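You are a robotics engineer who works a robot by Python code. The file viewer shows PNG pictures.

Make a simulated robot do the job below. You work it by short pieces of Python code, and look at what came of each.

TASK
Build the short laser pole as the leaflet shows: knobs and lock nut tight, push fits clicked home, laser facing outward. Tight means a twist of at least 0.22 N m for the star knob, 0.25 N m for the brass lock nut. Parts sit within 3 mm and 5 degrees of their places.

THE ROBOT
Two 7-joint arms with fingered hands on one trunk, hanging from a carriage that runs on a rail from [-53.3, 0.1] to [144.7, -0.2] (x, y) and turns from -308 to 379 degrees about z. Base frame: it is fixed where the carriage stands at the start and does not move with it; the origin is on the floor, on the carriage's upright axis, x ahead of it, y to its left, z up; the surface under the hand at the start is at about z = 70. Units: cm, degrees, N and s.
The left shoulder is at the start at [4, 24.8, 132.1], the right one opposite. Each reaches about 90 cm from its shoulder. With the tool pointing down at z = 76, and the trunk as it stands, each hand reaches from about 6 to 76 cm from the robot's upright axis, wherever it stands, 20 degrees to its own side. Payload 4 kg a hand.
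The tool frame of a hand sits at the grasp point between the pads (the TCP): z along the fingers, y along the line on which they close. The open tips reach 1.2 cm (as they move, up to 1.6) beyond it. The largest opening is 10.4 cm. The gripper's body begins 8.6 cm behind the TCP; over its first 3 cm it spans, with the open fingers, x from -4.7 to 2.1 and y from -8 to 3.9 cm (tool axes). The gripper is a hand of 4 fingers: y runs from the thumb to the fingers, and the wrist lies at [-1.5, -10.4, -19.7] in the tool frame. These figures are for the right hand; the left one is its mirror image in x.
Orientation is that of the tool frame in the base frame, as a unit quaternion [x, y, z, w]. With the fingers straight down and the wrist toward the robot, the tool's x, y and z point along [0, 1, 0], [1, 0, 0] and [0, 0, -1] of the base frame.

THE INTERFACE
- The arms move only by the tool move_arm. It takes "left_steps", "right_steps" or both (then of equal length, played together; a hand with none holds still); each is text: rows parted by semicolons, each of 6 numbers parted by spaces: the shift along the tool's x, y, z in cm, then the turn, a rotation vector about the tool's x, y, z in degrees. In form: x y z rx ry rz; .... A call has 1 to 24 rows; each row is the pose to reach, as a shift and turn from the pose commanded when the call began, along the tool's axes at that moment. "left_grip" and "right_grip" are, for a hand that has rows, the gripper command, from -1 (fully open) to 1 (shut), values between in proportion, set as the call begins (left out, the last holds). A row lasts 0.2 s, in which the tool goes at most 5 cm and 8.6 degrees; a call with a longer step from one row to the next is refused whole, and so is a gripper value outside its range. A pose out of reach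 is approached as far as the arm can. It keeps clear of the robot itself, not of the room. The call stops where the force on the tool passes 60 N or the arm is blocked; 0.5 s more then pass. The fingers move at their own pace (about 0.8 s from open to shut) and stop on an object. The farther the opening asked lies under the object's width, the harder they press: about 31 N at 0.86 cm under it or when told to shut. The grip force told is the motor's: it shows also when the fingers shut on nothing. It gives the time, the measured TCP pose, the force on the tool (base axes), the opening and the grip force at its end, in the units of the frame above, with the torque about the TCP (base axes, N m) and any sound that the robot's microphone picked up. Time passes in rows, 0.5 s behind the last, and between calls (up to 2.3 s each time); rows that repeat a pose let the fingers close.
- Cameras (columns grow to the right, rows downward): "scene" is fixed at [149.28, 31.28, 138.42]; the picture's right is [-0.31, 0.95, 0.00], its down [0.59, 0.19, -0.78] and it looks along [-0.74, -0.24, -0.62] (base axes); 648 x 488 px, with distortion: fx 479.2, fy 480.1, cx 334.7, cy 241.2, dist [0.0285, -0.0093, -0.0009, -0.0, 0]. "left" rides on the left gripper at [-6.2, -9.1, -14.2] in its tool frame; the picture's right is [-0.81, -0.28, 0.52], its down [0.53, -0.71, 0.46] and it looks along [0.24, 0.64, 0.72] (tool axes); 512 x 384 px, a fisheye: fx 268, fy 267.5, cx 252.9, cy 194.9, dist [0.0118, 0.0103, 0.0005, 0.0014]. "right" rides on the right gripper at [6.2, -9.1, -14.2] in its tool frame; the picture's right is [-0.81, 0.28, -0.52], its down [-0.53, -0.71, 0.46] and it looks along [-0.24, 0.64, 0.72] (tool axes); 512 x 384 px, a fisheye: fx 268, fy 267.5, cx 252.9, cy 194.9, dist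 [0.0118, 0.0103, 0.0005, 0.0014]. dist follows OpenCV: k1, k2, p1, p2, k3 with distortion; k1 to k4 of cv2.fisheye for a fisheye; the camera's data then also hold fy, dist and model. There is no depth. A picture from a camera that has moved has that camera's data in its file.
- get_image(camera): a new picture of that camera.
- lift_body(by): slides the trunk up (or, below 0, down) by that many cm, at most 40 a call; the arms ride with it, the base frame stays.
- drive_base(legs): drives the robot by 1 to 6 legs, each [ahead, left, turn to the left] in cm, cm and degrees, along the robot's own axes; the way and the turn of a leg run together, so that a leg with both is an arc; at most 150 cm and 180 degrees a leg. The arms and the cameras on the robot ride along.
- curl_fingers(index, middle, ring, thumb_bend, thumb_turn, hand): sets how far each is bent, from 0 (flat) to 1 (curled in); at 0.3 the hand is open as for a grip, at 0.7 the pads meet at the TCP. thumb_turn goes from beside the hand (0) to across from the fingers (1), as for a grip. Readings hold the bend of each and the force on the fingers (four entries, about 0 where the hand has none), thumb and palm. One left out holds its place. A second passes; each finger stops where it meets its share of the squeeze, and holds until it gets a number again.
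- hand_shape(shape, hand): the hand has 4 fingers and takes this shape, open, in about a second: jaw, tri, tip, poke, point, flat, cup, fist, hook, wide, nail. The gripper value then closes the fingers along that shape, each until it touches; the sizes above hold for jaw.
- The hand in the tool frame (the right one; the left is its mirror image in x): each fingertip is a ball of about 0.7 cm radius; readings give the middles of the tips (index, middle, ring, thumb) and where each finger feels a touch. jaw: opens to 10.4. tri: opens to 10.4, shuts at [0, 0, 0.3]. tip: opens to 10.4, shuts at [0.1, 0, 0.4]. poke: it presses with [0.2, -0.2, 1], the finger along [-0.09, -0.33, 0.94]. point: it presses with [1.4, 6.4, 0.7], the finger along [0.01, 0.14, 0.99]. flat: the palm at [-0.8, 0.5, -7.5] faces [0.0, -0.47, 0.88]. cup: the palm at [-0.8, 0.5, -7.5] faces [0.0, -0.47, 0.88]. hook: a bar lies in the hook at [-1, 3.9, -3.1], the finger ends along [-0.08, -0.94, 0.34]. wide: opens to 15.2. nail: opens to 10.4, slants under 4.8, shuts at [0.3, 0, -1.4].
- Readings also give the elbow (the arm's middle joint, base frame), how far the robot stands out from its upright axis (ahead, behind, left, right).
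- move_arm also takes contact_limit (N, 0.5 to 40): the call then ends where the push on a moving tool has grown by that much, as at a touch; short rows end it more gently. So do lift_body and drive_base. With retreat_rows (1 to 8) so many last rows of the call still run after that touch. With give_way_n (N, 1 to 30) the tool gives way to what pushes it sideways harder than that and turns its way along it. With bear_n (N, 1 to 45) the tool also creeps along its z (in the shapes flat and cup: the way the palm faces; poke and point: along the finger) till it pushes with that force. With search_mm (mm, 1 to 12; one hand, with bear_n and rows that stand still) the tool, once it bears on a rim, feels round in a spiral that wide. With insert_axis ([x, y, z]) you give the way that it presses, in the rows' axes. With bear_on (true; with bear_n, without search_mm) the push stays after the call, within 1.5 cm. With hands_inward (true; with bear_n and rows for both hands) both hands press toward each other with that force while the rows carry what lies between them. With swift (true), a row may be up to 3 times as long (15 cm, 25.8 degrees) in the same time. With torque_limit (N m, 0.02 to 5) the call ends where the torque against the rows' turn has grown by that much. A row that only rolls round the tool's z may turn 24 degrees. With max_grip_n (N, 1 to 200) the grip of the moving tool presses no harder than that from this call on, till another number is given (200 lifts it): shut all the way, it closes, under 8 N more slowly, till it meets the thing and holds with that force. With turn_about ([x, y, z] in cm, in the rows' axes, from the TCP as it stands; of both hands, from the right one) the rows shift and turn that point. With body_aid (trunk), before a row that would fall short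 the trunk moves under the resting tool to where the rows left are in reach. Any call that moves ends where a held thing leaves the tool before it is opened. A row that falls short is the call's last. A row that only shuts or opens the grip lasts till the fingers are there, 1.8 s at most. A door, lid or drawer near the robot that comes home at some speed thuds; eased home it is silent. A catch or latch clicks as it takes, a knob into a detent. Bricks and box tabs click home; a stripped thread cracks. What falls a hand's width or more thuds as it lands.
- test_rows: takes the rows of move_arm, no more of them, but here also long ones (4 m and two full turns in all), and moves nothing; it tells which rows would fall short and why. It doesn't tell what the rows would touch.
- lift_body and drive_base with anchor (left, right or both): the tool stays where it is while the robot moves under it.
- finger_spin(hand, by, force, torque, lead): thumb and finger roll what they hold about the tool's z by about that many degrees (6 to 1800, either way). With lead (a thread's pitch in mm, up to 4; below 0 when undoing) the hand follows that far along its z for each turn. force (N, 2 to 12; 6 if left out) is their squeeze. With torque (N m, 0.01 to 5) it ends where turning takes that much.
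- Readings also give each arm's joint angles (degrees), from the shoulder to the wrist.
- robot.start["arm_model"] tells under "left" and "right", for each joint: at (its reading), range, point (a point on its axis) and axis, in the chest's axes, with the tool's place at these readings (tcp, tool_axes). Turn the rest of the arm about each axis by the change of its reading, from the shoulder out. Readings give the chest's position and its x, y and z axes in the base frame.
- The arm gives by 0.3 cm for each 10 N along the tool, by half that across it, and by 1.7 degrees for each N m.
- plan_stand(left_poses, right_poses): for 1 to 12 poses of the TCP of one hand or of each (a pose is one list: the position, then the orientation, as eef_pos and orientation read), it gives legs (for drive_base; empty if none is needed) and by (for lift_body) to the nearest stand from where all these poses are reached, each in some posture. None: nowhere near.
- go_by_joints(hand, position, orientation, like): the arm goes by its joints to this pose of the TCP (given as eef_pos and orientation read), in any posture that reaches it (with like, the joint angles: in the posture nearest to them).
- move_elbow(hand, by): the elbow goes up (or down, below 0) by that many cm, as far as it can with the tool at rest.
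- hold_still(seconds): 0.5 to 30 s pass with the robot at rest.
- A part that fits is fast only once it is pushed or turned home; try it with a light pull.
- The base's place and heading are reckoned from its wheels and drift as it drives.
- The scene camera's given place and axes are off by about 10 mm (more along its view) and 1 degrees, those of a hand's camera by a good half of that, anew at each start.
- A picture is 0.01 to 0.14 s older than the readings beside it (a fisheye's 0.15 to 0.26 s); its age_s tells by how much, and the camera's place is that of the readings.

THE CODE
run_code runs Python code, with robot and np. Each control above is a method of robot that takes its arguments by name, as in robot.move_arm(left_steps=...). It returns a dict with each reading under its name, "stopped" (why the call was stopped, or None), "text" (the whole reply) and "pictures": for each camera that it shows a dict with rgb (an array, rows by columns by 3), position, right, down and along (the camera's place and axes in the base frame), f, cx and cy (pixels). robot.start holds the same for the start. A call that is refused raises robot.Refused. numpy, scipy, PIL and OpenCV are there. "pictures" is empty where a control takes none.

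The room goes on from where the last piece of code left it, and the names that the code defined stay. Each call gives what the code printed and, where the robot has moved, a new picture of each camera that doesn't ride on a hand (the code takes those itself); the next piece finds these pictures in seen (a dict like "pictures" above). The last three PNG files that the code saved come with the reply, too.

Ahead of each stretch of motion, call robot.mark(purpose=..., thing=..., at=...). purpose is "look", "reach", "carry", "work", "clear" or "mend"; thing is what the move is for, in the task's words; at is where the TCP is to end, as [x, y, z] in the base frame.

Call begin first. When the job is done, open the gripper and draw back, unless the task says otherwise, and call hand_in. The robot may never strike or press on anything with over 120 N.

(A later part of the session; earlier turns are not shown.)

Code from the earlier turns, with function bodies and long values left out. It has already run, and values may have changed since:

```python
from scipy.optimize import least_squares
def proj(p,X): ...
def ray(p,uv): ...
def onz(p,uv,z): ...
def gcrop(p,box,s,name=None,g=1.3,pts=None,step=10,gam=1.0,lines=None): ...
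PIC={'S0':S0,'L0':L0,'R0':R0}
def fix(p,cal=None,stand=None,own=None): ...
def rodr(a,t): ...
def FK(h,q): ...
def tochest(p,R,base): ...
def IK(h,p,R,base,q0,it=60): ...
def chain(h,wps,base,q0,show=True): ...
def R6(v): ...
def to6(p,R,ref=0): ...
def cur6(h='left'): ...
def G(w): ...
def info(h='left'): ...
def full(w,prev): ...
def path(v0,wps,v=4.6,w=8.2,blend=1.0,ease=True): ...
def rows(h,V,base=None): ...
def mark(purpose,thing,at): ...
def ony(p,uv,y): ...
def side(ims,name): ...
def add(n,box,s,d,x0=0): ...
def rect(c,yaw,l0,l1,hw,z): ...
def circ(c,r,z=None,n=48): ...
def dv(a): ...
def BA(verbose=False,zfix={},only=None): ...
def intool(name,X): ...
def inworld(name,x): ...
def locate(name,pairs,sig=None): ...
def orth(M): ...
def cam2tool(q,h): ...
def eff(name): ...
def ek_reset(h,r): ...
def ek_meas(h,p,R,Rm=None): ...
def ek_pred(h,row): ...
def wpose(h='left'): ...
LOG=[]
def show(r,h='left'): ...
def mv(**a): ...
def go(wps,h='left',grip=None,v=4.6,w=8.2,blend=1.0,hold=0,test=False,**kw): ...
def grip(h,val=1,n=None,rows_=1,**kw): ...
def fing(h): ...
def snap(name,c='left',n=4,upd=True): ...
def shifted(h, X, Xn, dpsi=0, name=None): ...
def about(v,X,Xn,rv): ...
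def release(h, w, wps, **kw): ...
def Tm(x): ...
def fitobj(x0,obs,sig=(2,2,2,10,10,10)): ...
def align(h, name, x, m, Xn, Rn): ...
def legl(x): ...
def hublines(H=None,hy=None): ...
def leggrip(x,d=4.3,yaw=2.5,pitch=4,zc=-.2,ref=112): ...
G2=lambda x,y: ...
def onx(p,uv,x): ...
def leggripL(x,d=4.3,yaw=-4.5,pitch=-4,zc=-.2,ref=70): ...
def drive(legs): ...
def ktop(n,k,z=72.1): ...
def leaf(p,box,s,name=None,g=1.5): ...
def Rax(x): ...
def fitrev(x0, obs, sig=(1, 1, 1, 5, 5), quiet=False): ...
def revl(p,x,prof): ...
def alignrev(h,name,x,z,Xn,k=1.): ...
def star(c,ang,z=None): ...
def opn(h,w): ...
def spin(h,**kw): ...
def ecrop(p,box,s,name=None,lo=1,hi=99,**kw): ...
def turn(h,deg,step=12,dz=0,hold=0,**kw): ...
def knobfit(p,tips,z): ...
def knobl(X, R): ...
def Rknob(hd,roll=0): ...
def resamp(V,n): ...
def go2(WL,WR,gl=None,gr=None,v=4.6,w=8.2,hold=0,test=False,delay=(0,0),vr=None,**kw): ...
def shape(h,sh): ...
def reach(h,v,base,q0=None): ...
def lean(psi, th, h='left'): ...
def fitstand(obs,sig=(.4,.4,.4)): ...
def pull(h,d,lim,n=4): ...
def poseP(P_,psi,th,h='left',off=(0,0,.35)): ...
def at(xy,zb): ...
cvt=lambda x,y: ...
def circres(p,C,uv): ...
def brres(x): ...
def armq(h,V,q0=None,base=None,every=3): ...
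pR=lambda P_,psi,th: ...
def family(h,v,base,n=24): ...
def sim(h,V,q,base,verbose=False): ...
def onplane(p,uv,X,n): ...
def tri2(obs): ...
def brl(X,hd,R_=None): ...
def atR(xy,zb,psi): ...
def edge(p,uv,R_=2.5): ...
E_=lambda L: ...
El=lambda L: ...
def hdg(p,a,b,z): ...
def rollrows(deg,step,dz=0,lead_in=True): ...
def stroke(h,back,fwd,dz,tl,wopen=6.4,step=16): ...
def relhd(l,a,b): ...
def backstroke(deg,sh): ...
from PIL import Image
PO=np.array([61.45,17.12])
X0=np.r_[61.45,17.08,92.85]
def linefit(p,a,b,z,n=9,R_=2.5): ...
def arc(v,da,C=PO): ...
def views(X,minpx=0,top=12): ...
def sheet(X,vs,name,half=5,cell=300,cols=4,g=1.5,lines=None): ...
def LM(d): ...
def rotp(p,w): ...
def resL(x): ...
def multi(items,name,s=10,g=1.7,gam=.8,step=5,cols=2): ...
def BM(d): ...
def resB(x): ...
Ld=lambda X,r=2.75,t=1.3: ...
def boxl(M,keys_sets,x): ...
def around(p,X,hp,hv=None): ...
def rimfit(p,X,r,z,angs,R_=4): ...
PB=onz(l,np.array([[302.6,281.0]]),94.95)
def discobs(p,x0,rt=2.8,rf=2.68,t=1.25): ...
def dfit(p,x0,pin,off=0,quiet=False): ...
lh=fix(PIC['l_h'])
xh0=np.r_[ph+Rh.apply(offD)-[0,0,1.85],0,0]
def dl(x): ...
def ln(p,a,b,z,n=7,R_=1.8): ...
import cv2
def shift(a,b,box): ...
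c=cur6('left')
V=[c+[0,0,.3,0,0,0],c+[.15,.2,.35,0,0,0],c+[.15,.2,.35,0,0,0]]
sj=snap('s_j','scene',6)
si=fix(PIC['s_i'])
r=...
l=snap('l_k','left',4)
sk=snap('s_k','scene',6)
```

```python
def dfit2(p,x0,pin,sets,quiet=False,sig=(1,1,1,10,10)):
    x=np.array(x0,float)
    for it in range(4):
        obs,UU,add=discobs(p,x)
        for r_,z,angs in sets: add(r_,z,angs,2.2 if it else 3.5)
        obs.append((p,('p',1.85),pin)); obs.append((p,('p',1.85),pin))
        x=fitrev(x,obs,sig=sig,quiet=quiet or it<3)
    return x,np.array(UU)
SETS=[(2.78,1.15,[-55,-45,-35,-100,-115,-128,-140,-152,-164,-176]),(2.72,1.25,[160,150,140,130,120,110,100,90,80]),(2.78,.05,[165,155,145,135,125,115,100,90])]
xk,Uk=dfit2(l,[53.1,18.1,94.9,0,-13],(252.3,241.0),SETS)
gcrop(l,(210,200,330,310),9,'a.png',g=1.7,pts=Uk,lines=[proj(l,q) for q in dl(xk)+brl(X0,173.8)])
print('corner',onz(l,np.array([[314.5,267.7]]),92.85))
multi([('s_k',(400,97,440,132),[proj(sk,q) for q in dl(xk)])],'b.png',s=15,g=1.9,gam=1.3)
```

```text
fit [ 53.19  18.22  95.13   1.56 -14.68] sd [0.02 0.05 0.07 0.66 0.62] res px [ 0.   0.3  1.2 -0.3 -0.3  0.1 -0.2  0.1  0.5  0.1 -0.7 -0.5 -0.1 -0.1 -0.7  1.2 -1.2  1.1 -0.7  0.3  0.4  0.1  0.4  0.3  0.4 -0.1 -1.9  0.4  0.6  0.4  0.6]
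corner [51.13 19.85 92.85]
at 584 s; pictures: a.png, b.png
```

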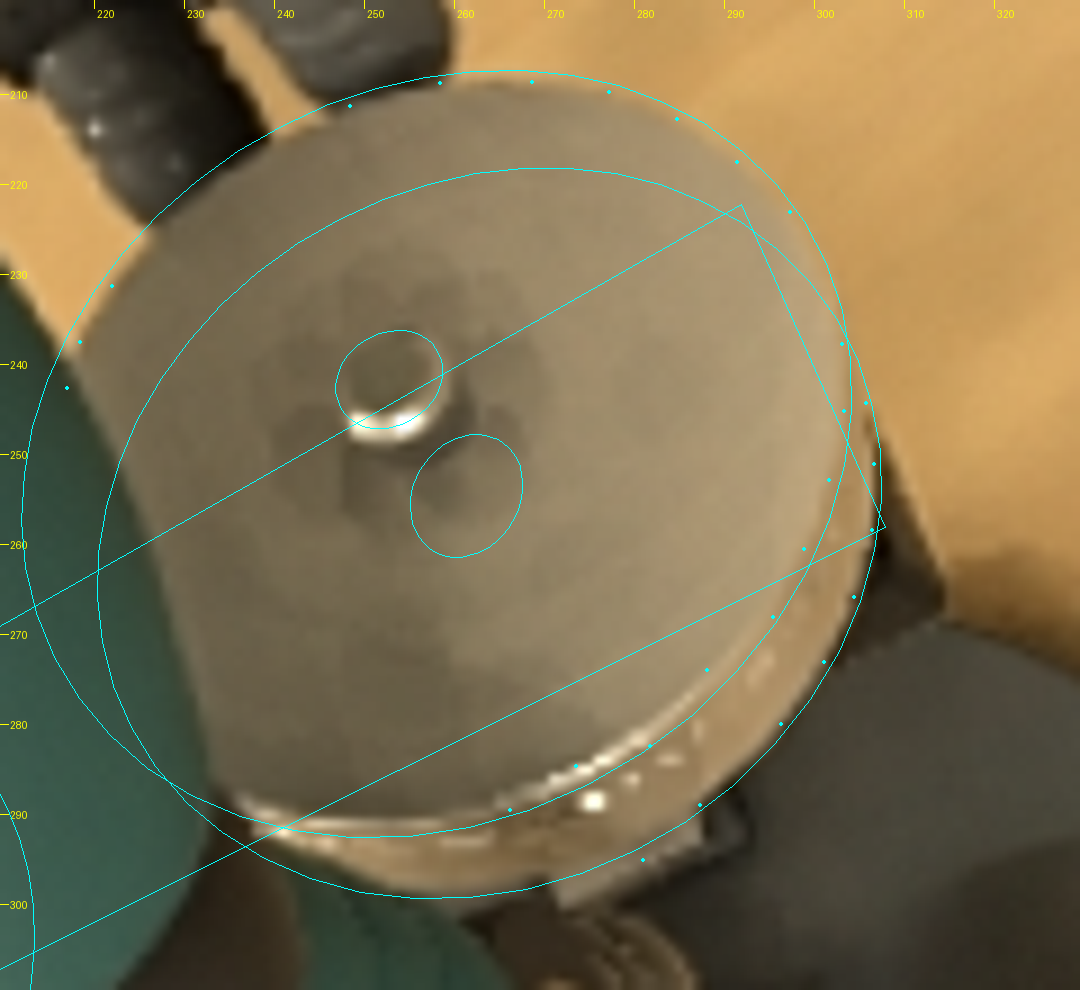

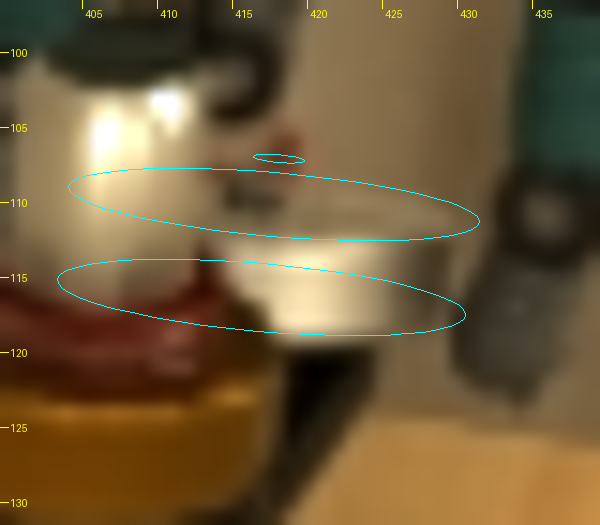

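```python
xk2=np.array([53.31,18.0,94.8,1.5,-14.7]); pk,Rk=eff('l_k'); c=cur6('left'); print(pk,c)
Cm=xk2[:3]+Rax(xk2).apply([0,0,.72])
v=np.r_[0,0,0,-96,1.5,-14.7]; v[:3]=Cm-R6(v).apply([0,-.1,.38])+(c[:3]-pk); print(v)
mark('mend','grey disc',v)
r=go([v],'left',grip=G(6.6),w=6,hold=1); fing('left')
grip('left',1,14)
l=snap('l_l','left',4)
multi([('l_l',(200,195,330,310))],'a.png',s=8,g=1.9,gam=.9)
```

```text
[53.56 17.95 95.64] [ 53.56  17.95  95.64 -95.97  -0.01   0.03]
[ 53.02  17.87  95.86 -96.     1.5  -14.7 ]
t 585.7 stop: None | est [ 53.02  17.88  95.84 -96.01   1.51 -14.71] meas [ 53.01  17.92  95.73 -96.11   1.63 -14.82] F [0.4, 0.2, -0.1] T [0.01, 0.0, 0.03] w 6.46 gf 0.2
   tips [[-0.91, 4.04, 0.39], [0.96, 4.02, 0.38], [2.51, -0.66, -5.55], [-0.01, -4.16, 0.28]] ff [0.1, 0.1, 0.1, 0.1, 0.0, 0.0] touch None
t 587.2 stop: None | est [ 53.01  17.89  95.82 -96.01   1.52 -14.71] meas [ 52.98  17.92  95.73 -95.99   1.65 -14.7 ] F [0.02, -0.01, 0.19] T [0.04, -0.04, -0.01] w 4.48 gf 14.1
   tips [[-0.91, 2.88, 0.35], [0.88, 3.02, 0.4], [2.52, -0.66, -6.09], [-0.01, -3.29, 0.32]] ff [6.6, 6.8, 0.0, 0.0, 13.2, 0.1] touch [[-0.79, 2.53, 0.15], [0.7, 2.6, 0.24], None, [-0.1, -2.61, 0.23]]
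at 587 s; pictures: scene, a.png
```

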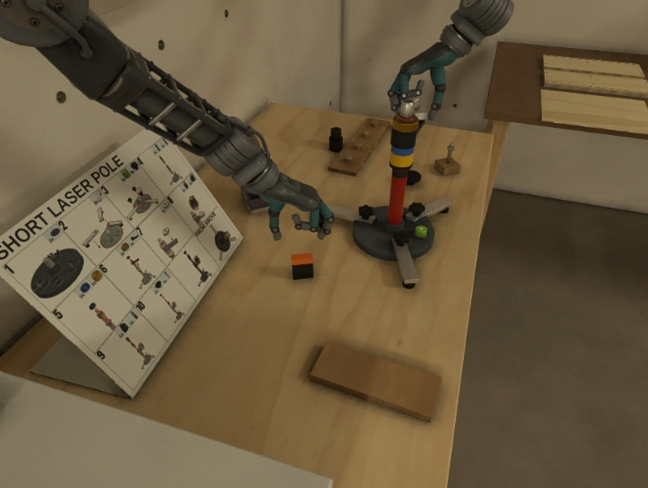

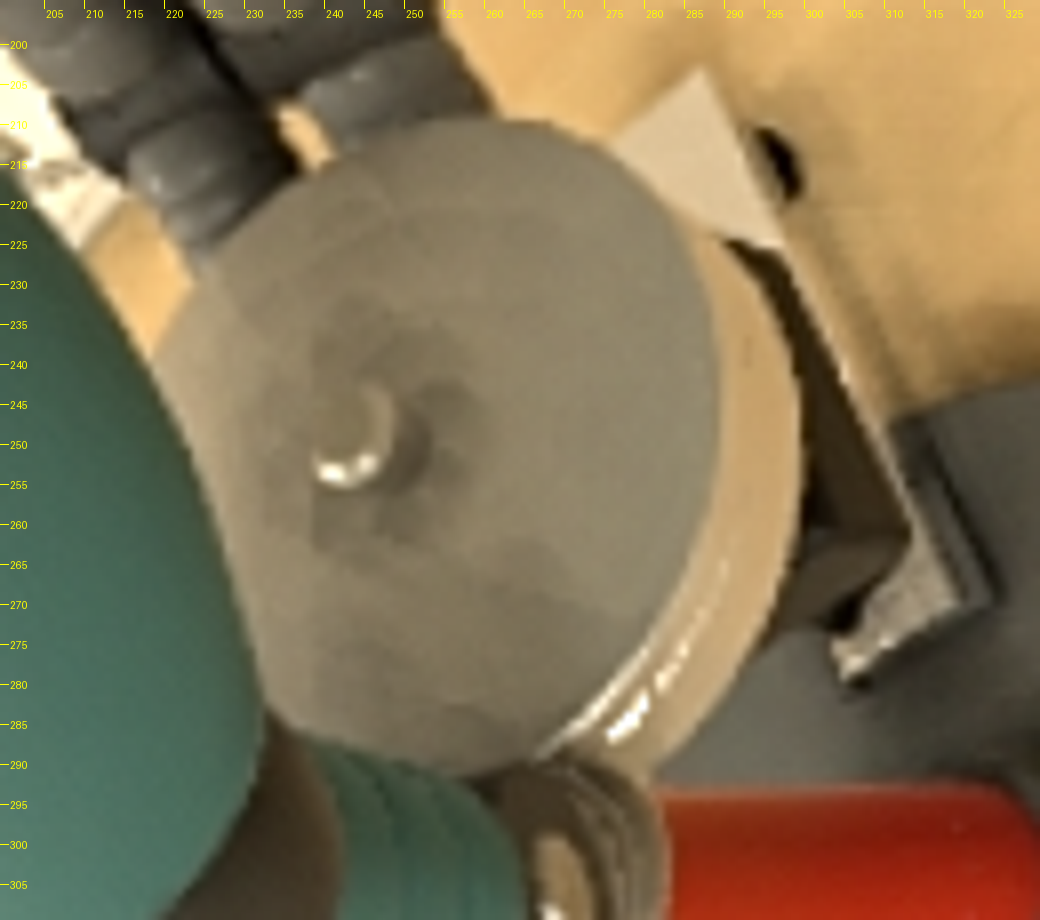

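```python
def dedges(p,x,par,az):
    r1,z1,r2,z2,r3,z3=par; R=Rax(x); out=[]
    for k,(r_,z,angs) in enumerate([(r1,z1,az[0]),(r2,z2,az[1]),(r3,z3,az[2])]):
        for a in angs: out.append((k,edge(p,proj(p,(x[:3]+R.apply(np.r_[r_*dv(a)[:2],z]))[None])[0],2.2)))
    return out
def dres(p,x,par,E,pin,hp=1.85):
    R=Rax(x); out=[]
    C=[proj(p,x[:3]+R.apply(circ([0,0,par[2*k+1]],par[2*k],n=180))) for k in range(3)]
    for k,uv in E:
        U=C[k]; i=np.argmin(np.linalg.norm(U[:-1]-uv,axis=1)); t=U[(i+1)%180]-U[i-1 if i else 179]; t/=np.linalg.norm(t); out.append((uv-U[i])@[t[1],-t[0]])
    return np.r_[out,2*(proj(p,(x[:3]+R.apply([0,0,hp]))[None])[0]-pin)]
AZ=[[-52,-44,-36,-75,-90,-105,-120,-130,-140,-150,-160],[175,165,155,145,135,125],[168,158,148,138,128,120]]
par=np.array([2.78,1.15,2.66,1.25,2.78,.05])
xh_=xh0.copy()
for it in range(3):
    E=dedges(lh,xh_,par,AZ)
    o=least_squares(lambda q:np.r_[dres(lh,np.r_[q[3:5],xh0[2],0,0],[q[0],1.15,q[1],1.25,q[2],.05],E,(248.1,251.0),q[5]),(q[5]-1.85)/.1],np.r_[par[[0,2,4]],xh0[:2],1.85],loss='soft_l1',f_scale=.5,diff_step=1e-5)
    par[[0,2,4]]=o.x[:3]; xh_[:2]=o.x[3:5]; hpD=o.x[5]
print(par,xh_,hpD,o.fun.round(1))
def dfit3(p,x,pin,az=AZ):
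    x=np.array(x,float); x0=x.copy()
    for it in range(4):
        E=dedges(p,x,par,az); o=least_squares(lambda q:np.r_[dres(p,q,par,E,pin,hpD),(q-x0)/[2,2,2,20,20]],x,loss='soft_l1',f_scale=.5,diff_step=1e-5); x=o.x
    print(x,'sd',.4*np.sqrt(np.diag(np.linalg.inv(o.jac.T@o.jac))),o.fun[:-5].round(1)); return x,np.array([e[1] for e in E])
xi,_=dfit3(fix(PIC['l_i']),[53.2,17.9,94.7,2,-1],(244.5,244.6))
xj,_=dfit3(fix(PIC['l_j']),[53.2,18.1,95,2,-1],(245.2,244.0))
xk,_=dfit3(fix(PIC['l_k']),[53.2,18.2,95.1,1.5,-14.7],(252.3,241.0))
xl,Ul=dfit3(l,[53.3,18.05,95,1.5,-11],(241.9,247.5))
print('corners',onz(l,np.array([[313,262.3],[297.3,225.6]]),92.85))
gcrop(l,(200,195,330,310),8,'a.png',g=1.7,pts=Ul,lines=[proj(l,q) for q in dl(xl)+brl(X0,173.8)])
```

```text
[2.82 1.15 2.79 1.25 2.85 0.05] [ 53.27  18.03 102.22   0.     0.  ] 1.8385343073381635 [-0.4  1.   0.4 -0.9 -1.1  1.8  0.1 -0.7 -0.2  0.   0.4  0.   0.   0.1 -0.2 -0.2  0.2  0.3  0.1 -0.5  0.2 -0.3  0.1 -0.  -0.1 -0.1]
[53.22 17.84 94.61  2.07 -1.48] sd [0.02 0.05 0.06 0.56 0.2 ] [-0.3  1.3  0.9 -0.5 -0.6 -0.1  0.4 -0.2  0.6  0.4  0.5 -1.8  0.3  0.2 -0.1 -0.1 -0.1 -1.3  0.3  0.4 -0.2 -0.1 -0.3  0.2  0.4]
[53.28 17.99 94.94  1.15 -0.73] sd [0.02 0.05 0.06 0.71 0.74] [-0.4  0.8  1.2 -0.3 -0.3 -2.2  0.2  0.3  0.2  0.6  0.4  0.3  0.4  0.  -0.2 -0.2  0.   0.1 -1.6  0.  -0.1 -0.3 -0.2  0.2  1.4]
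[ 53.27  18.03  94.88   2.27 -15.14] sd [0.02 0.06 0.08 0.61 0.51] [ 0.1  0.3  1.3 -0.  -0.1 -0.1 -0.1 -0.  -0.1  0.1  0.5 -0.2 -0.4 -0.2 -0.5 -0.1 -0.2  2.2 -0.   0.3 -0.   0.1  0.1  1.1  0.2]
[ 53.19  17.88  94.98   2.42 -12.56] sd [0.03 0.05 0.07 0.68 0.64] [-0.2  1.4  1.7 -0.7 -0.2 -0.8  0.2  0.4  0.2  0.4  0.4  0.   0.   0.  -0.1 -0.4 -0.1  0.  -0.1  0.  -0.3 -0.3  0.1  0.4  0.9]
corners [[51.14 19.65 92.85]
 [50.72 16.83 92.85]]
at 587 s; pictures: a.png
```

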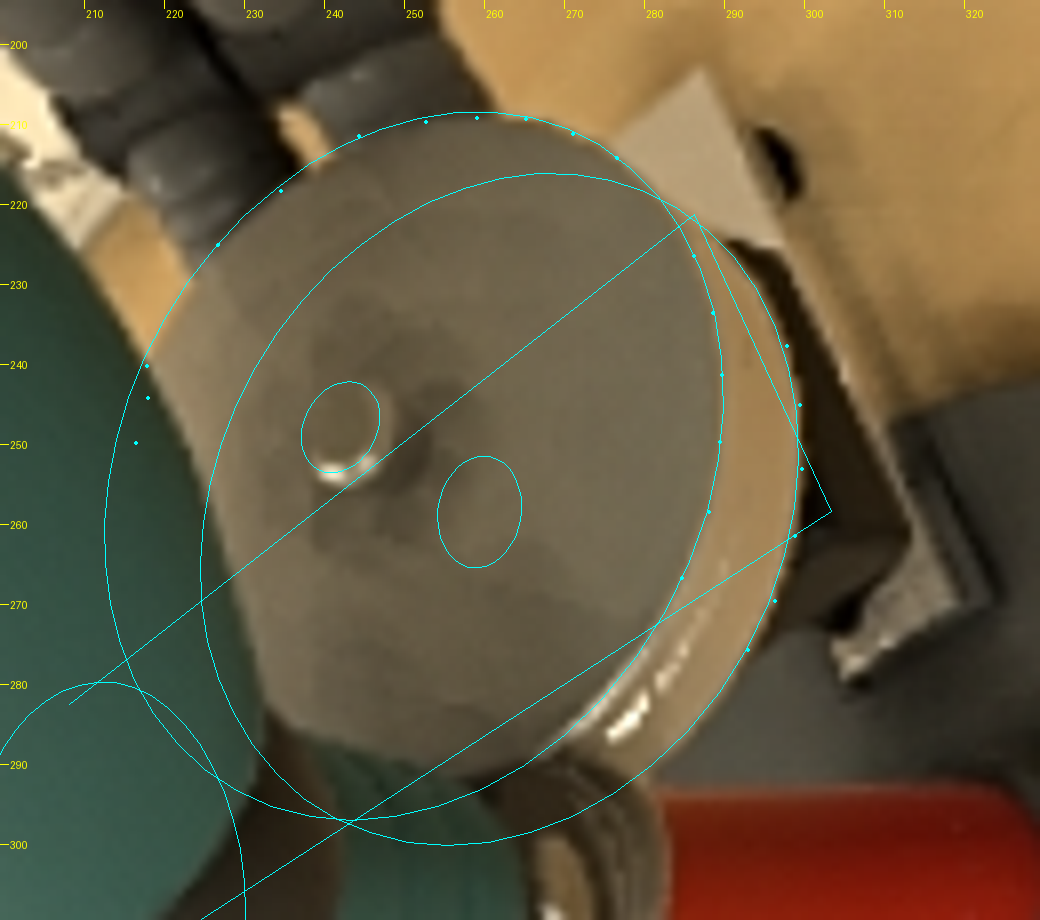

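```python
c=cur6('left'); t=alignrev('left','l_l',xl,0,[53.47,18.01,95.25]); print(c,t)
mark('mend','grey disc',t)
V=[c+[0,0,.25,0,0,0],(c+t)/2+[0,0,.2,0,0,0],t,t,t]
r=mv(left_steps=rows('left',V)); show(r,'left'); fing('left')
l=snap('l_m','left',4)
xm,Um=dfit3(l,[53.47,18.01,95.25,0,0],(241.9,247.5))
gcrop(l,(200,195,330,310),8,'a.png',g=2.0,gam=.8,pts=Um,lines=[proj(l,q) for q in dl(xm)+brl(X0,173.8)])
```

```text
[ 53.02  17.89  95.82 -96.02   1.52 -14.71] [ 53.48  18.06  96.11 -95.87  -0.88  -2.15]
t 588.3 stop: None | est [ 53.45  18.06  96.1  -95.88  -0.87  -2.15] meas [ 53.31  18.08  96.01 -95.95  -0.8   -2.14] F [-0.07, 0.03, -0.75] T [0.0, 0.01, 0.01] w 4.5 gf 13.9
   tips [[-0.91, 2.88, 0.35], [0.93, 2.88, 0.39], [2.49, -0.35, -6.6], [-0.01, -3.29, 0.32]] ff [6.6, 6.8, 0.0, 0.1, 13.2, 0.0] touch [[-0.74, 2.58, 0.1], [0.75, 2.59, 0.24], None, [-0.05, -2.67, 0.14]]
[53.4  18.15 95.31  0.8  -0.03] sd [0.02 0.05 0.07 0.71 0.66] [-0.1  1.   1.4 -0.6 -0.5 -0.1  0.6  0.1 -0.1  0.4  0.5  0.1  0.3 -0.  -0.1 -0.4 -0.2  0.   0.  -0.3 -0.2 -0.1 -0.1  0.5  2.2]
at 588 s; pictures: scene, a.png
```

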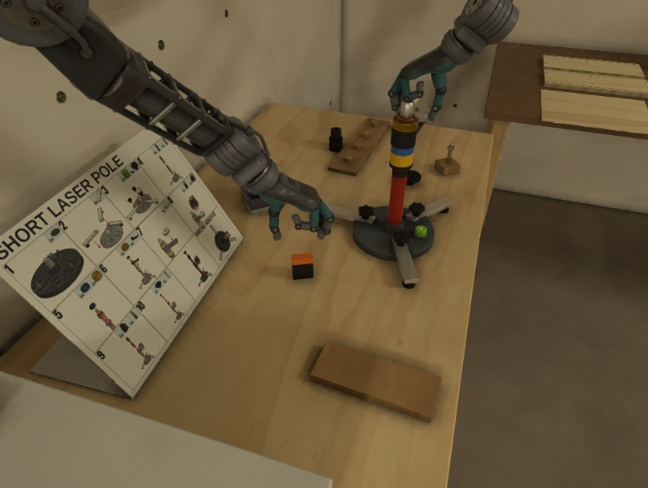

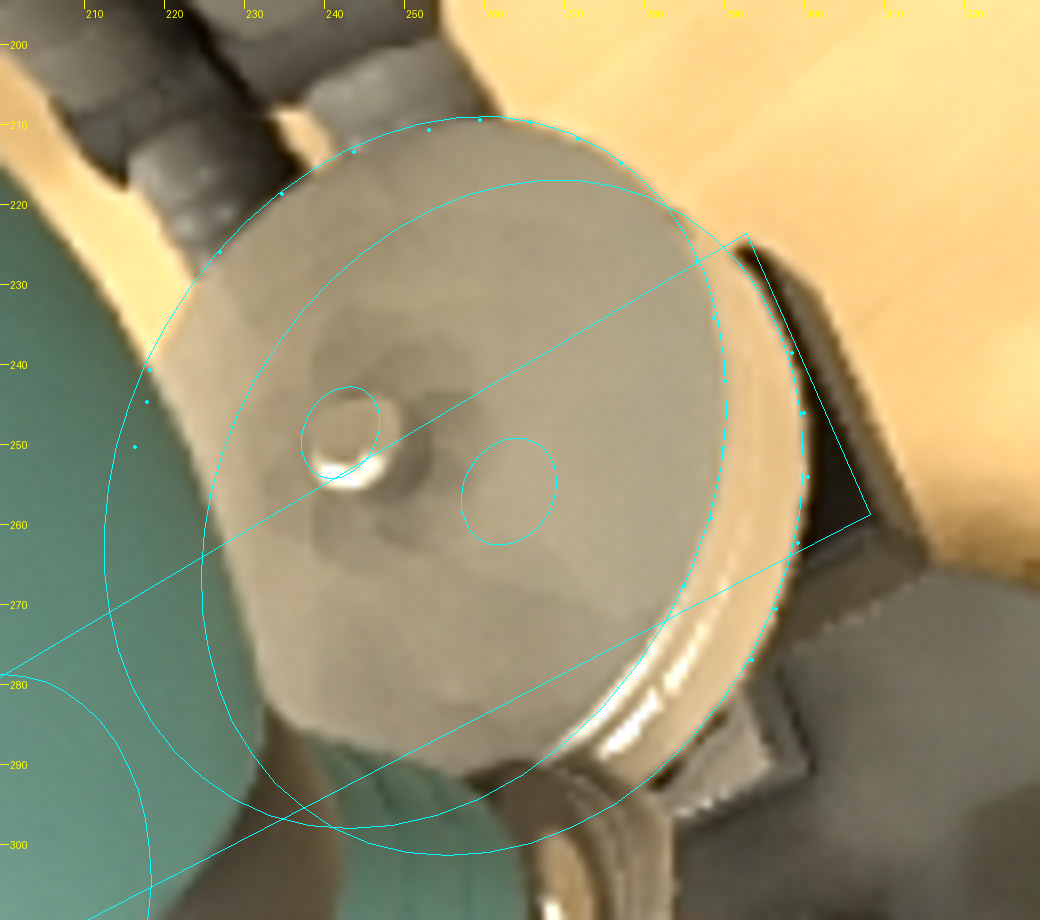

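```python
Ct=onz(l,np.array([[292.7,224.5],[308.7,260.5]]),94.17); Cb=onz(l,np.array([[301.2,229.7],[315.7,265.0]]),92.85); print(Ct,Cb)
Cth=onz(lh,np.array([[324.3,257.0],[337.3,283.6]]),94.17); print(Cth)
Pm=PB[:2]+((Ct-Cth).mean(0)[:2]+(Cb.mean(0)[:2]-[50.8,18.15]))/2; print('pin',Pm,'disc',xm)
d=np.clip(Pm-xm[:2],-.2,.2); c=cur6('left'); t=c+np.r_[d,0,0,-.4,0]; print(d)
mark('work','grey disc',np.r_[t[:2],95])
V=[t]+[t-[0,0,z,0,0,0] for z in(.2,.4,.6,.8,1.0,1.0)]
r=mv(left_steps=rows('left',V),contact_limit=3.5); show(r,'left'); fing('left')
l=snap('l_n','left',4)
gcrop(l,(200,195,330,310),8,'a.png',g=2.0,gam=.8,lines=[proj(l,q) for q in dl(np.r_[Pm,94.17,0,0])+brl(X0,173.8)])
```

```text
[[50.69 16.89 94.17]
 [50.99 19.74 94.17]] [[50.61 16.81 92.85]
 [51.02 19.68 92.85]]
[[50.71 16.85 94.17]
 [50.98 19.64 94.17]]
pin [53.36 18.  ] disc [53.4  18.15 95.31  0.8  -0.03]
[-0.04 -0.15]
t 589.9 stop: None | est [ 53.39  17.93  95.1  -95.89  -1.26  -2.16] meas [ 53.36  18.02  95.14 -95.95  -1.26  -2.23] F [-0.3, 0.1, 2.1] T [-0.01, 0.0, 0.0] w 4.51 gf 14.3
   tips [[-0.91, 2.88, 0.35], [0.93, 2.88, 0.39], [2.49, -0.35, -6.6], [-0.01, -3.29, 0.32]] ff [6.7, 6.7, 0.1, 0.0, 13.0, 0.0] touch [[-0.68, 2.61, 0.11], [0.72, 2.45, 0.26], None, [-0.07, -2.67, 0.19]]
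at 590 s; pictures: scene, a.png
```

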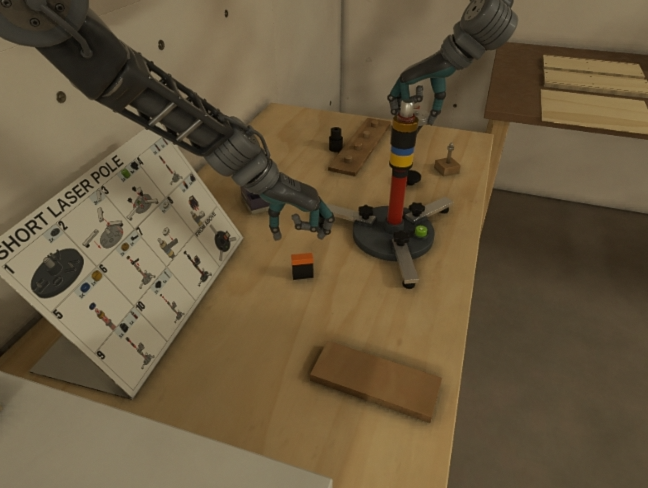

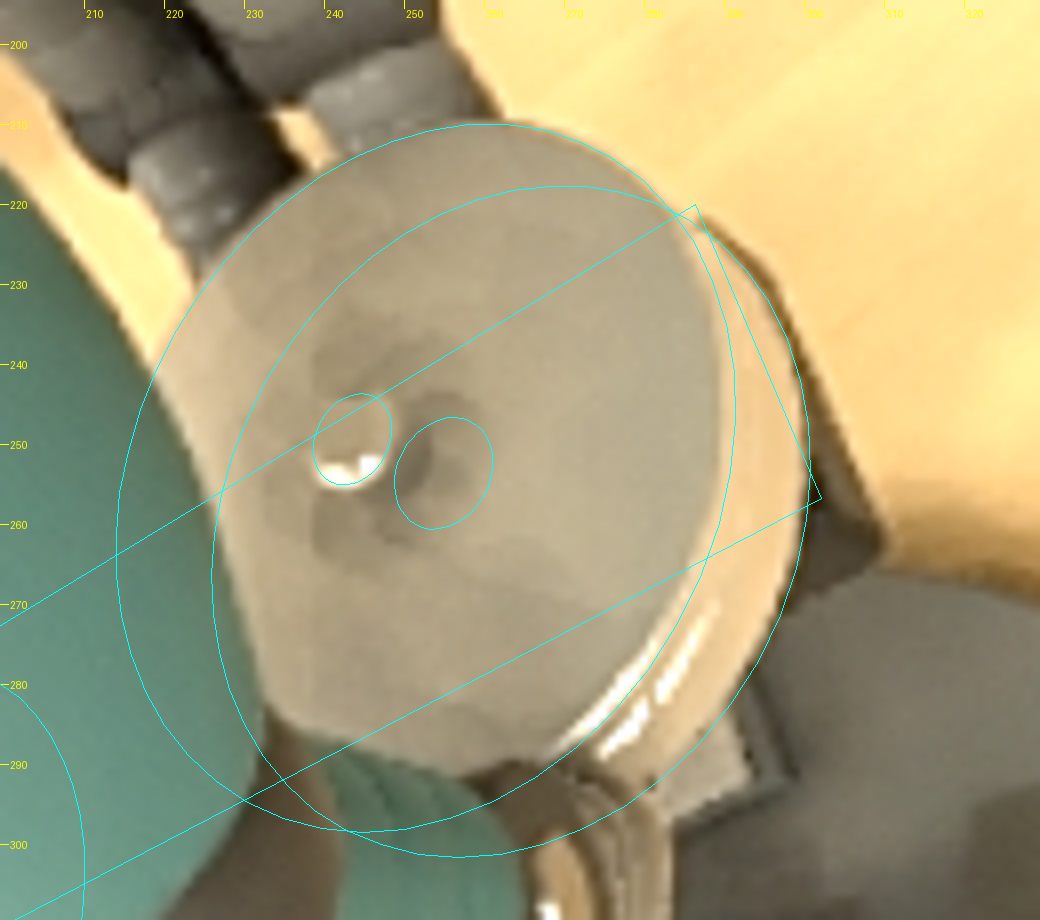

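```python
c=cur6('left')
V=[c-[0,0,z,0,0,0] for z in(.15,.3,.45,.45)]
r=mv(left_steps=rows('left',V),contact_limit=10); show(r,'left'); fing('left')
l=snap('l_o','left',4)
xo,_=dfit3(l,[53.4,18.0,94.2,0,0],(241.9,247.5))
gcrop(l,(200,195,330,310),8,'a.png',g=2.0,gam=.8,lines=[proj(l,q) for q in dl(np.r_[Pm,94.17,0,0])+brl(X0,173.8)])
```

```text
t 590.9 stop: None | est [ 53.39  17.93  94.7  -95.91  -1.24  -2.2 ] meas [ 53.43  17.83  94.91 -96.06  -1.16  -2.35] F [1.0, 0.8, 8.1] T [0.05, 0.01, 0.02] w 4.44 gf 14.5
    {'heard': 'snap'}
   tips [[-0.91, 2.88, 0.35], [0.93, 2.88, 0.39], [2.49, -0.35, -6.6], [-0.01, -3.29, 0.32]] ff [6.4, 7.0, 0.0, 0.0, 13.1, 0.0] touch [[-0.83, 2.54, 0.27], [0.66, 2.55, 0.34], None, [-0.09, -2.73, 0.2]]
[53.36 17.91 93.93 -0.4   0.34] sd [0.02 0.05 0.06 0.63 0.63] [-0.5  0.5  0.8 -0.3 -0.2 -1.7  0.3  0.1  0.4  0.5  0.5  0.2  0.1  0.1 -0.1 -0.3  0.1 -1.9  0.   0.1 -0.2 -0.3 -0.1  0.2  0.8]
at 591 s; pictures: scene, a.png
```

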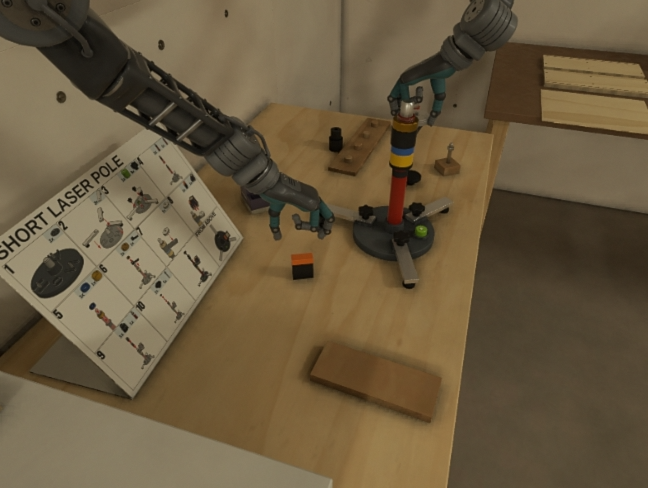

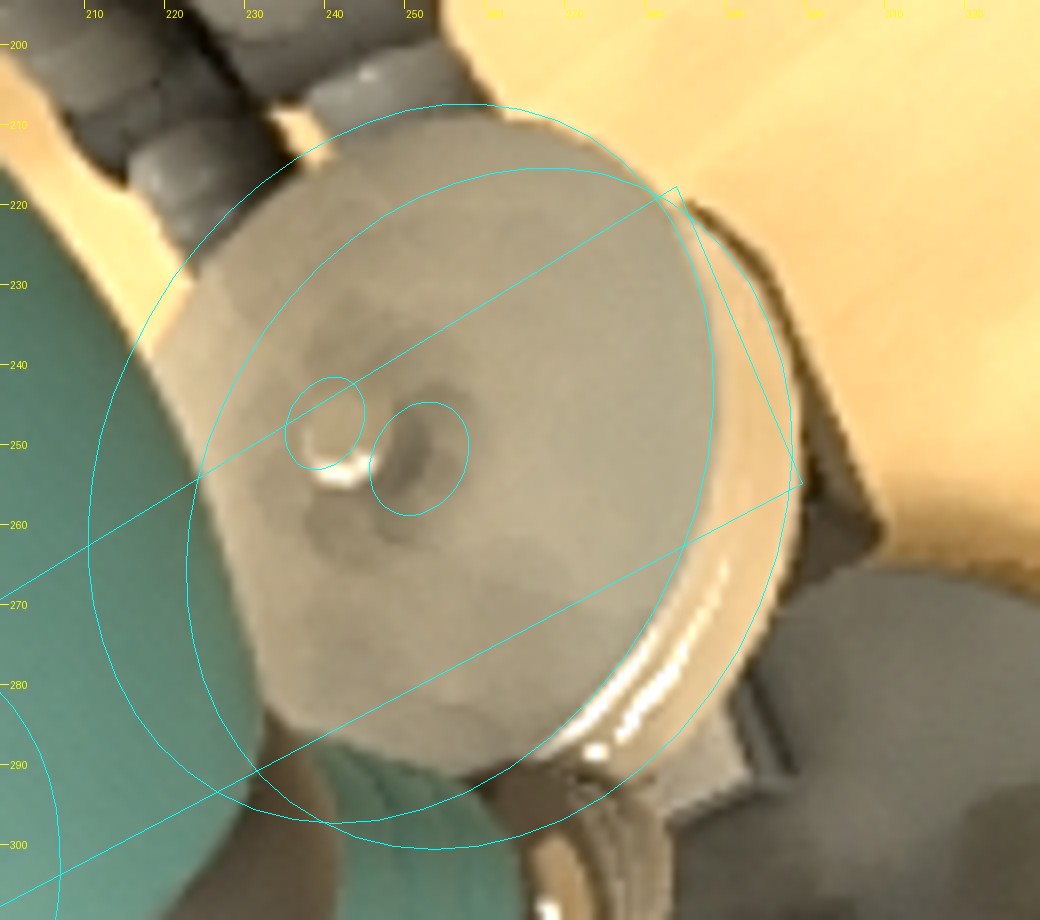

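```python
r=pull('left',.55,14,n=3); fing('left')
sa=fix(PIC['s_a']); print(onz(sa,np.array([[243,237],[133,398]]),70.3))
Xf=onz(sa,np.array([[224,240]]),73.5); print(Xf)
vs4=views(Xf,top=20); [print(v) for v in vs4]; sheet(Xf,vs4,'b.png',half=7,cols=5,cell=270,g=1.3)
```

```text
t 592.0 stop: None | est [ 53.4   17.96  95.27 -95.9   -1.22  -2.24] meas [ 53.46  18.06  95.07 -95.95  -1.04  -2.36] F [2.0, 0.3, -3.3] T [0.04, 0.01, 0.01] w 4.46 gf 14.3
   tips [[-0.91, 2.88, 0.35], [0.93, 2.88, 0.39], [2.49, -0.35, -6.6], [-0.01, -3.29, 0.32]] ff [6.6, 7.4, 0.0, 0.0, 13.5, 0.0] touch [[-0.77, 2.67, 0.12], [0.7, 2.51, 0.25], None, [-0.13, -2.84, 0.2]]
[[ 73.45 -14.64  70.3 ]
 [115.78 -12.85  70.3 ]]
[ 79.17 -15.87  73.5 ]
(np.float64(15.2), 'L52', array([295., 130.]), array([ 66., -12.,  85.]))
(np.float64(13.3), 'L51', array([311., 155.]), array([ 66., -12.,  88.]))
(np.float64(12.0), 'L30', array([485., 330.]), array([ 82., -11.,  95.]))
(np.float64(7.9), 'L71', array([419., 130.]), array([59., -8., 99.]))
(np.float64(7.6), 'L74', array([486., 212.]), array([49., -9., 90.]))
(np.float64(6.1), 'L55', array([145., 130.]), array([53., 16., 88.]))
(np.float64(6.1), 'L56', array([141., 129.]), array([53., 16., 88.]))
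(np.float64(6.1), 'L57', array([123., 155.]), array([55., 18., 88.]))
(np.float64(5.9), 'L53', array([158., 140.]), array([53., 17., 91.]))
(np.float64(5.8), 'l_g', array([ 26., 328.]), array([ 35., -11.,  85.]))
(np.float64(5.6), 'l_f', array([ 54., 337.]), array([ 35., -12.,  89.]))
(np.float64(5.3), 'R9', array([360., 143.]), array([101.,  25.,  92.]))
(np.float64(5.3), 'L48', array([ 38., 356.]), array([61., 29., 88.]))
(np.float64(5.2), 'L67', array([461.,  50.]), array([ 42.,   5., 102.]))
(np.float64(5.1), 'R92', array([377.,  63.]), array([118.,  16.,  88.]))
(np.float64(5.0), 'L37', array([218.,  45.]), array([47., 24., 90.]))
(np.float64(5.0), 'L38', array([216.,  42.]), array([46., 23., 89.]))
(np.float64(5.0), 'L39', array([215.,  42.]), array([46., 24., 89.]))
(np.float64(5.0), 'L79', array([409., 207.]), array([ 53.,  19., 104.]))
(np.float64(5.0), 'L86', array([422., 198.]), array([ 54.,  18., 107.]))
at 592 s; pictures: scene, b.png
```

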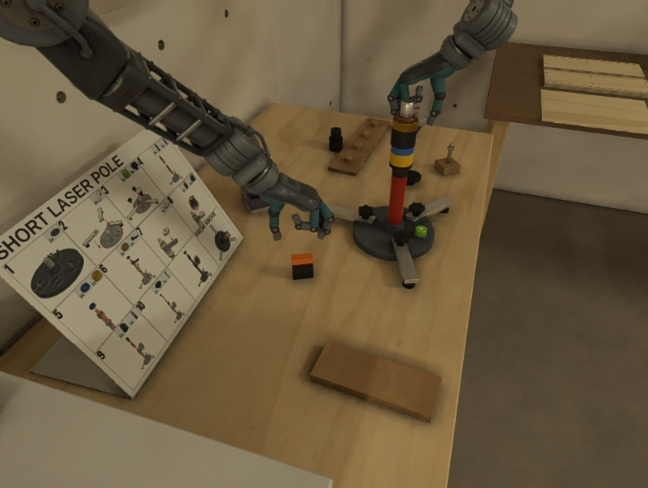

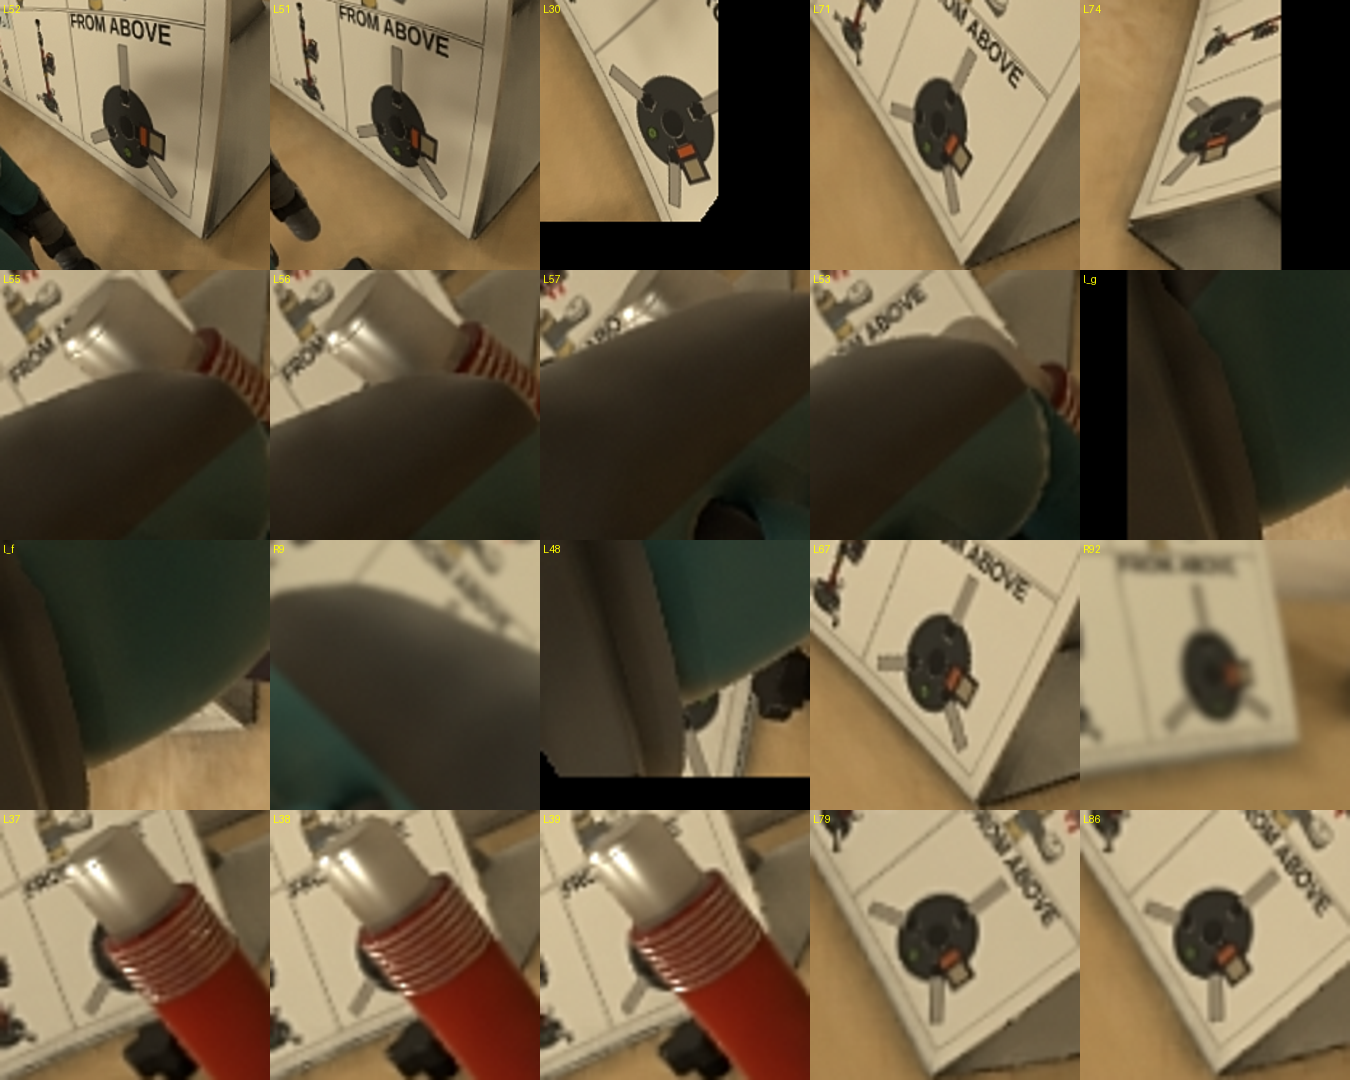

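```python
multi([('L30',(440,280,512,384)),('L51',(275,85,375,205))],'a.png',s=8,g=1.6,gam=.8,step=10)
multi([('L52',(250,45,360,195))],'b.png',s=7,g=1.6,gam=.8,step=10)
```

```text
at 592 s; pictures: a.png, b.png
```

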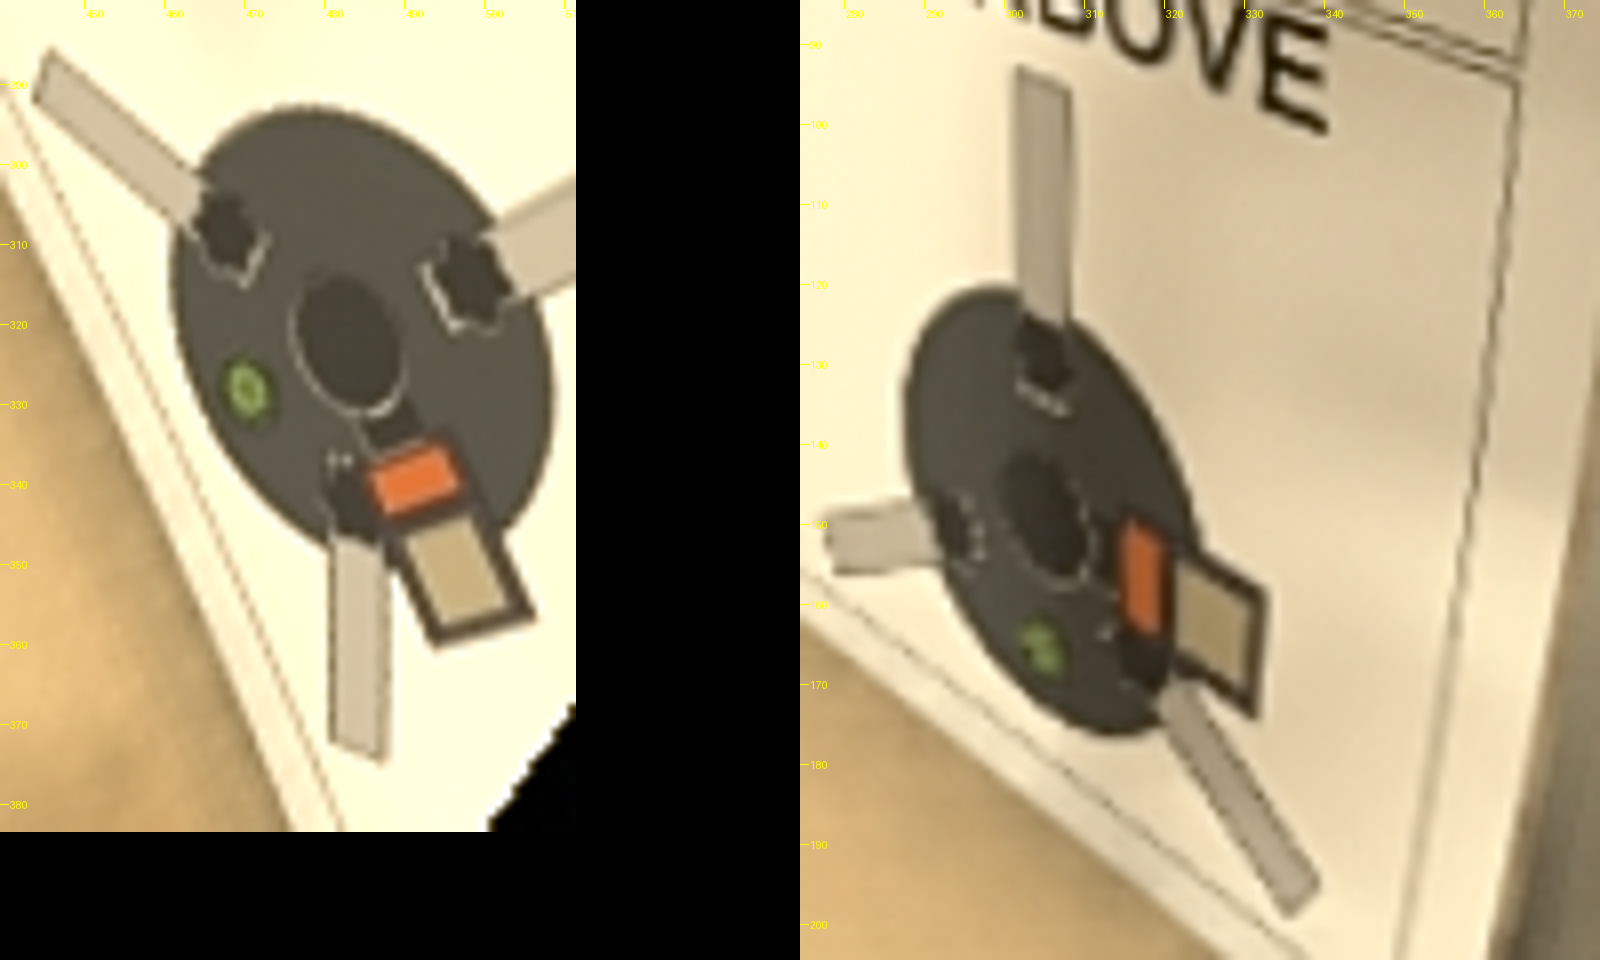

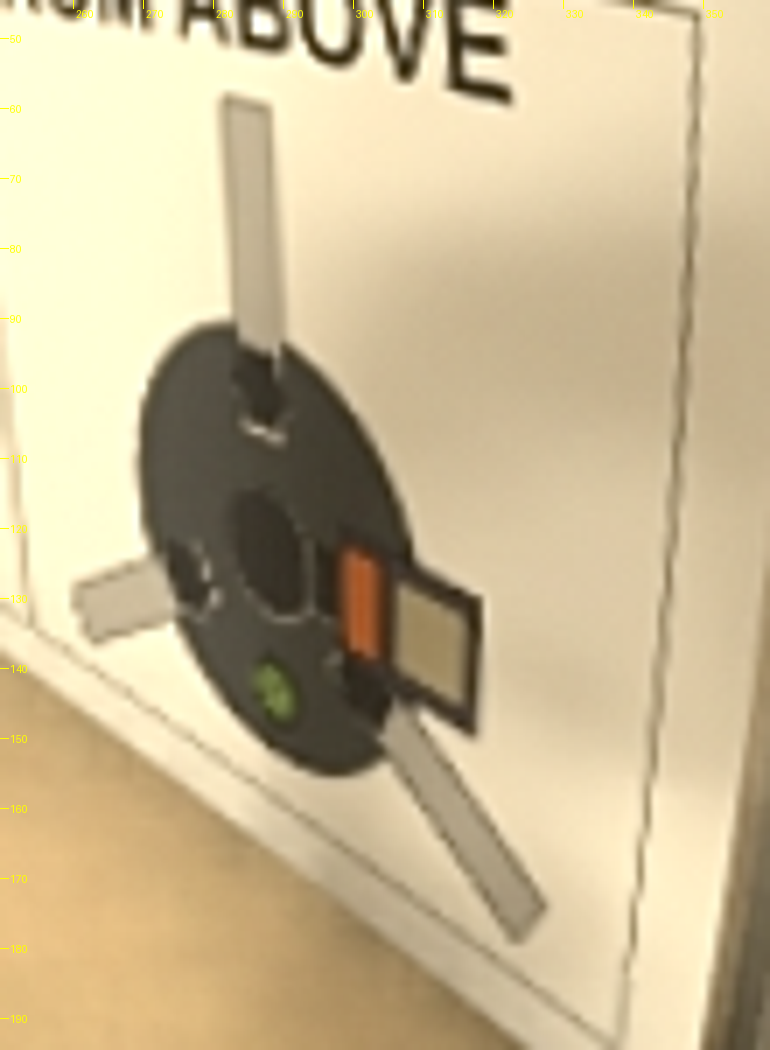

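```python
le=fix(PIC['l_e']); Q=onz(le,np.array([[465.8,301.5],[463.8,327.8]]),72.6); print(Q,(Q[:,:2]-PO)@dv(143.9)[:2])
Rl=float(((Q[:,:2]-PO)@dv(143.9)[:2]).mean())
def nrm(p,uv):
    d=ray(p,np.array(uv,float)); d=np.atleast_2d(d); return np.c_[d@p['right'],d@p['down']]/(d@p['along'])[:,None]
def legc(a,sg): return Rl*dv(a)[:2]+sg*1.4*dv(a+90)[:2]
Wc=np.array([legc(90,1),legc(90,-1),legc(210,-1),legc(210,1),legc(330,1),legc(330,-1)])
D={'L51':([(301.1,92.4),(308.6,95.4),(276.8,148.6),(278.9,156.4),(339.8,195.1),(335.6,199.4)],dict(FL=(333.0,158.1),FR=(331.6,174.5),oBL=(315.2,149.0),oFL=(320.0,151.4),oFR=(319.3,164.4),oBR=(314.4,161.8),wBL=(321.7,155.0),wFL=(330.8,159.7),wFR=(330.0,171.6),wBR=(321.2,166.5),vial=(304.8,165.7))),
'L52':([(281.0,57.6),(288.1,59.4),(259.0,128.2),(262.0,136.7),(327.8,174.1),(323.4,179.5)],dict(FL=(318.7,129.7),FR=(317.6,150.0),oBL=(298.4,121.9),oFL=(303.4,123.7),oFR=(303.5,139.5),oBR=(298.4,137.0),wBL=(305.8,127.2),wFL=(315.9,132.3),wFR=(315.6,146.4),wBR=(305.9,141.5),vial=(288.5,143.3)))}
ims=[]
for k,(lc,ft) in D.items():
    p=fix(PIC[k]); H,_=cv2.findHomography(nrm(p,lc),Wc,0)
    T_=lambda uv:cv2.perspectiveTransform(nrm(p,uv)[None],H)[0]
    print(k,np.abs(T_(lc)-Wc).max(),{n:T_([u])[0].round(2).tolist() for n,u in ft.items()})
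    gx,gy=np.meshgrid(np.arange(-10,14,.04),np.arange(10,-10,-.04)); N=cv2.perspectiveTransform(np.c_[gx.ravel(),gy.ravel()][None],np.linalg.inv(H))[0]
    Pw=p['position']+20*(N[:,:1]*p['right']+N[:,1:]*p['down']+p['along']); U=proj(p,Pw).astype(np.float32)
    im=cv2.remap(np.clip(p['rgb'].astype(np.float32)*1.7,0,255).astype(np.uint8),U[:,0].reshape(gx.shape),U[:,1].reshape(gx.shape),cv2.INTER_CUBIC)
    for x_ in(0,4.49,8.23,11.97): cv2.line(im,(int((x_+10)/.04),150),(int((x_+10)/.04),350),(0,255,255),1)
    ims.append(im)
Image.fromarray(np.hstack(ims)).save('a.png')
```

```text
[[46.27 26.6  72.6 ]
 [47.99 28.8  72.6 ]] [17.85 17.76]
L51 0.247292798295486 {'FL': [12.17, 2.61], 'FR': [12.14, -2.85], 'oBL': [4.75, 1.96], 'oFL': [6.84, 2.15], 'oFR': [6.81, -2.31], 'oBR': [4.6, -2.56], 'wBL': [7.62, 1.33], 'wFL': [11.37, 1.68], 'wFR': [11.42, -2.27], 'wBR': [7.67, -2.58], 'vial': [0.09, -6.38]}
L52 0.0573240906662047 {'FL': [12.29, 2.86], 'FR': [12.06, -2.77], 'oBL': [4.56, 2.01], 'oFL': [6.57, 2.26], 'oFR': [6.54, -2.24], 'oBR': [4.42, -2.4], 'wBL': [7.5, 1.64], 'wFL': [11.31, 1.77], 'wFR': [11.29, -2.11], 'wBR': [7.52, -2.4], 'vial': [-0.16, -6.3]}
at 592 s; pictures: a.png
```

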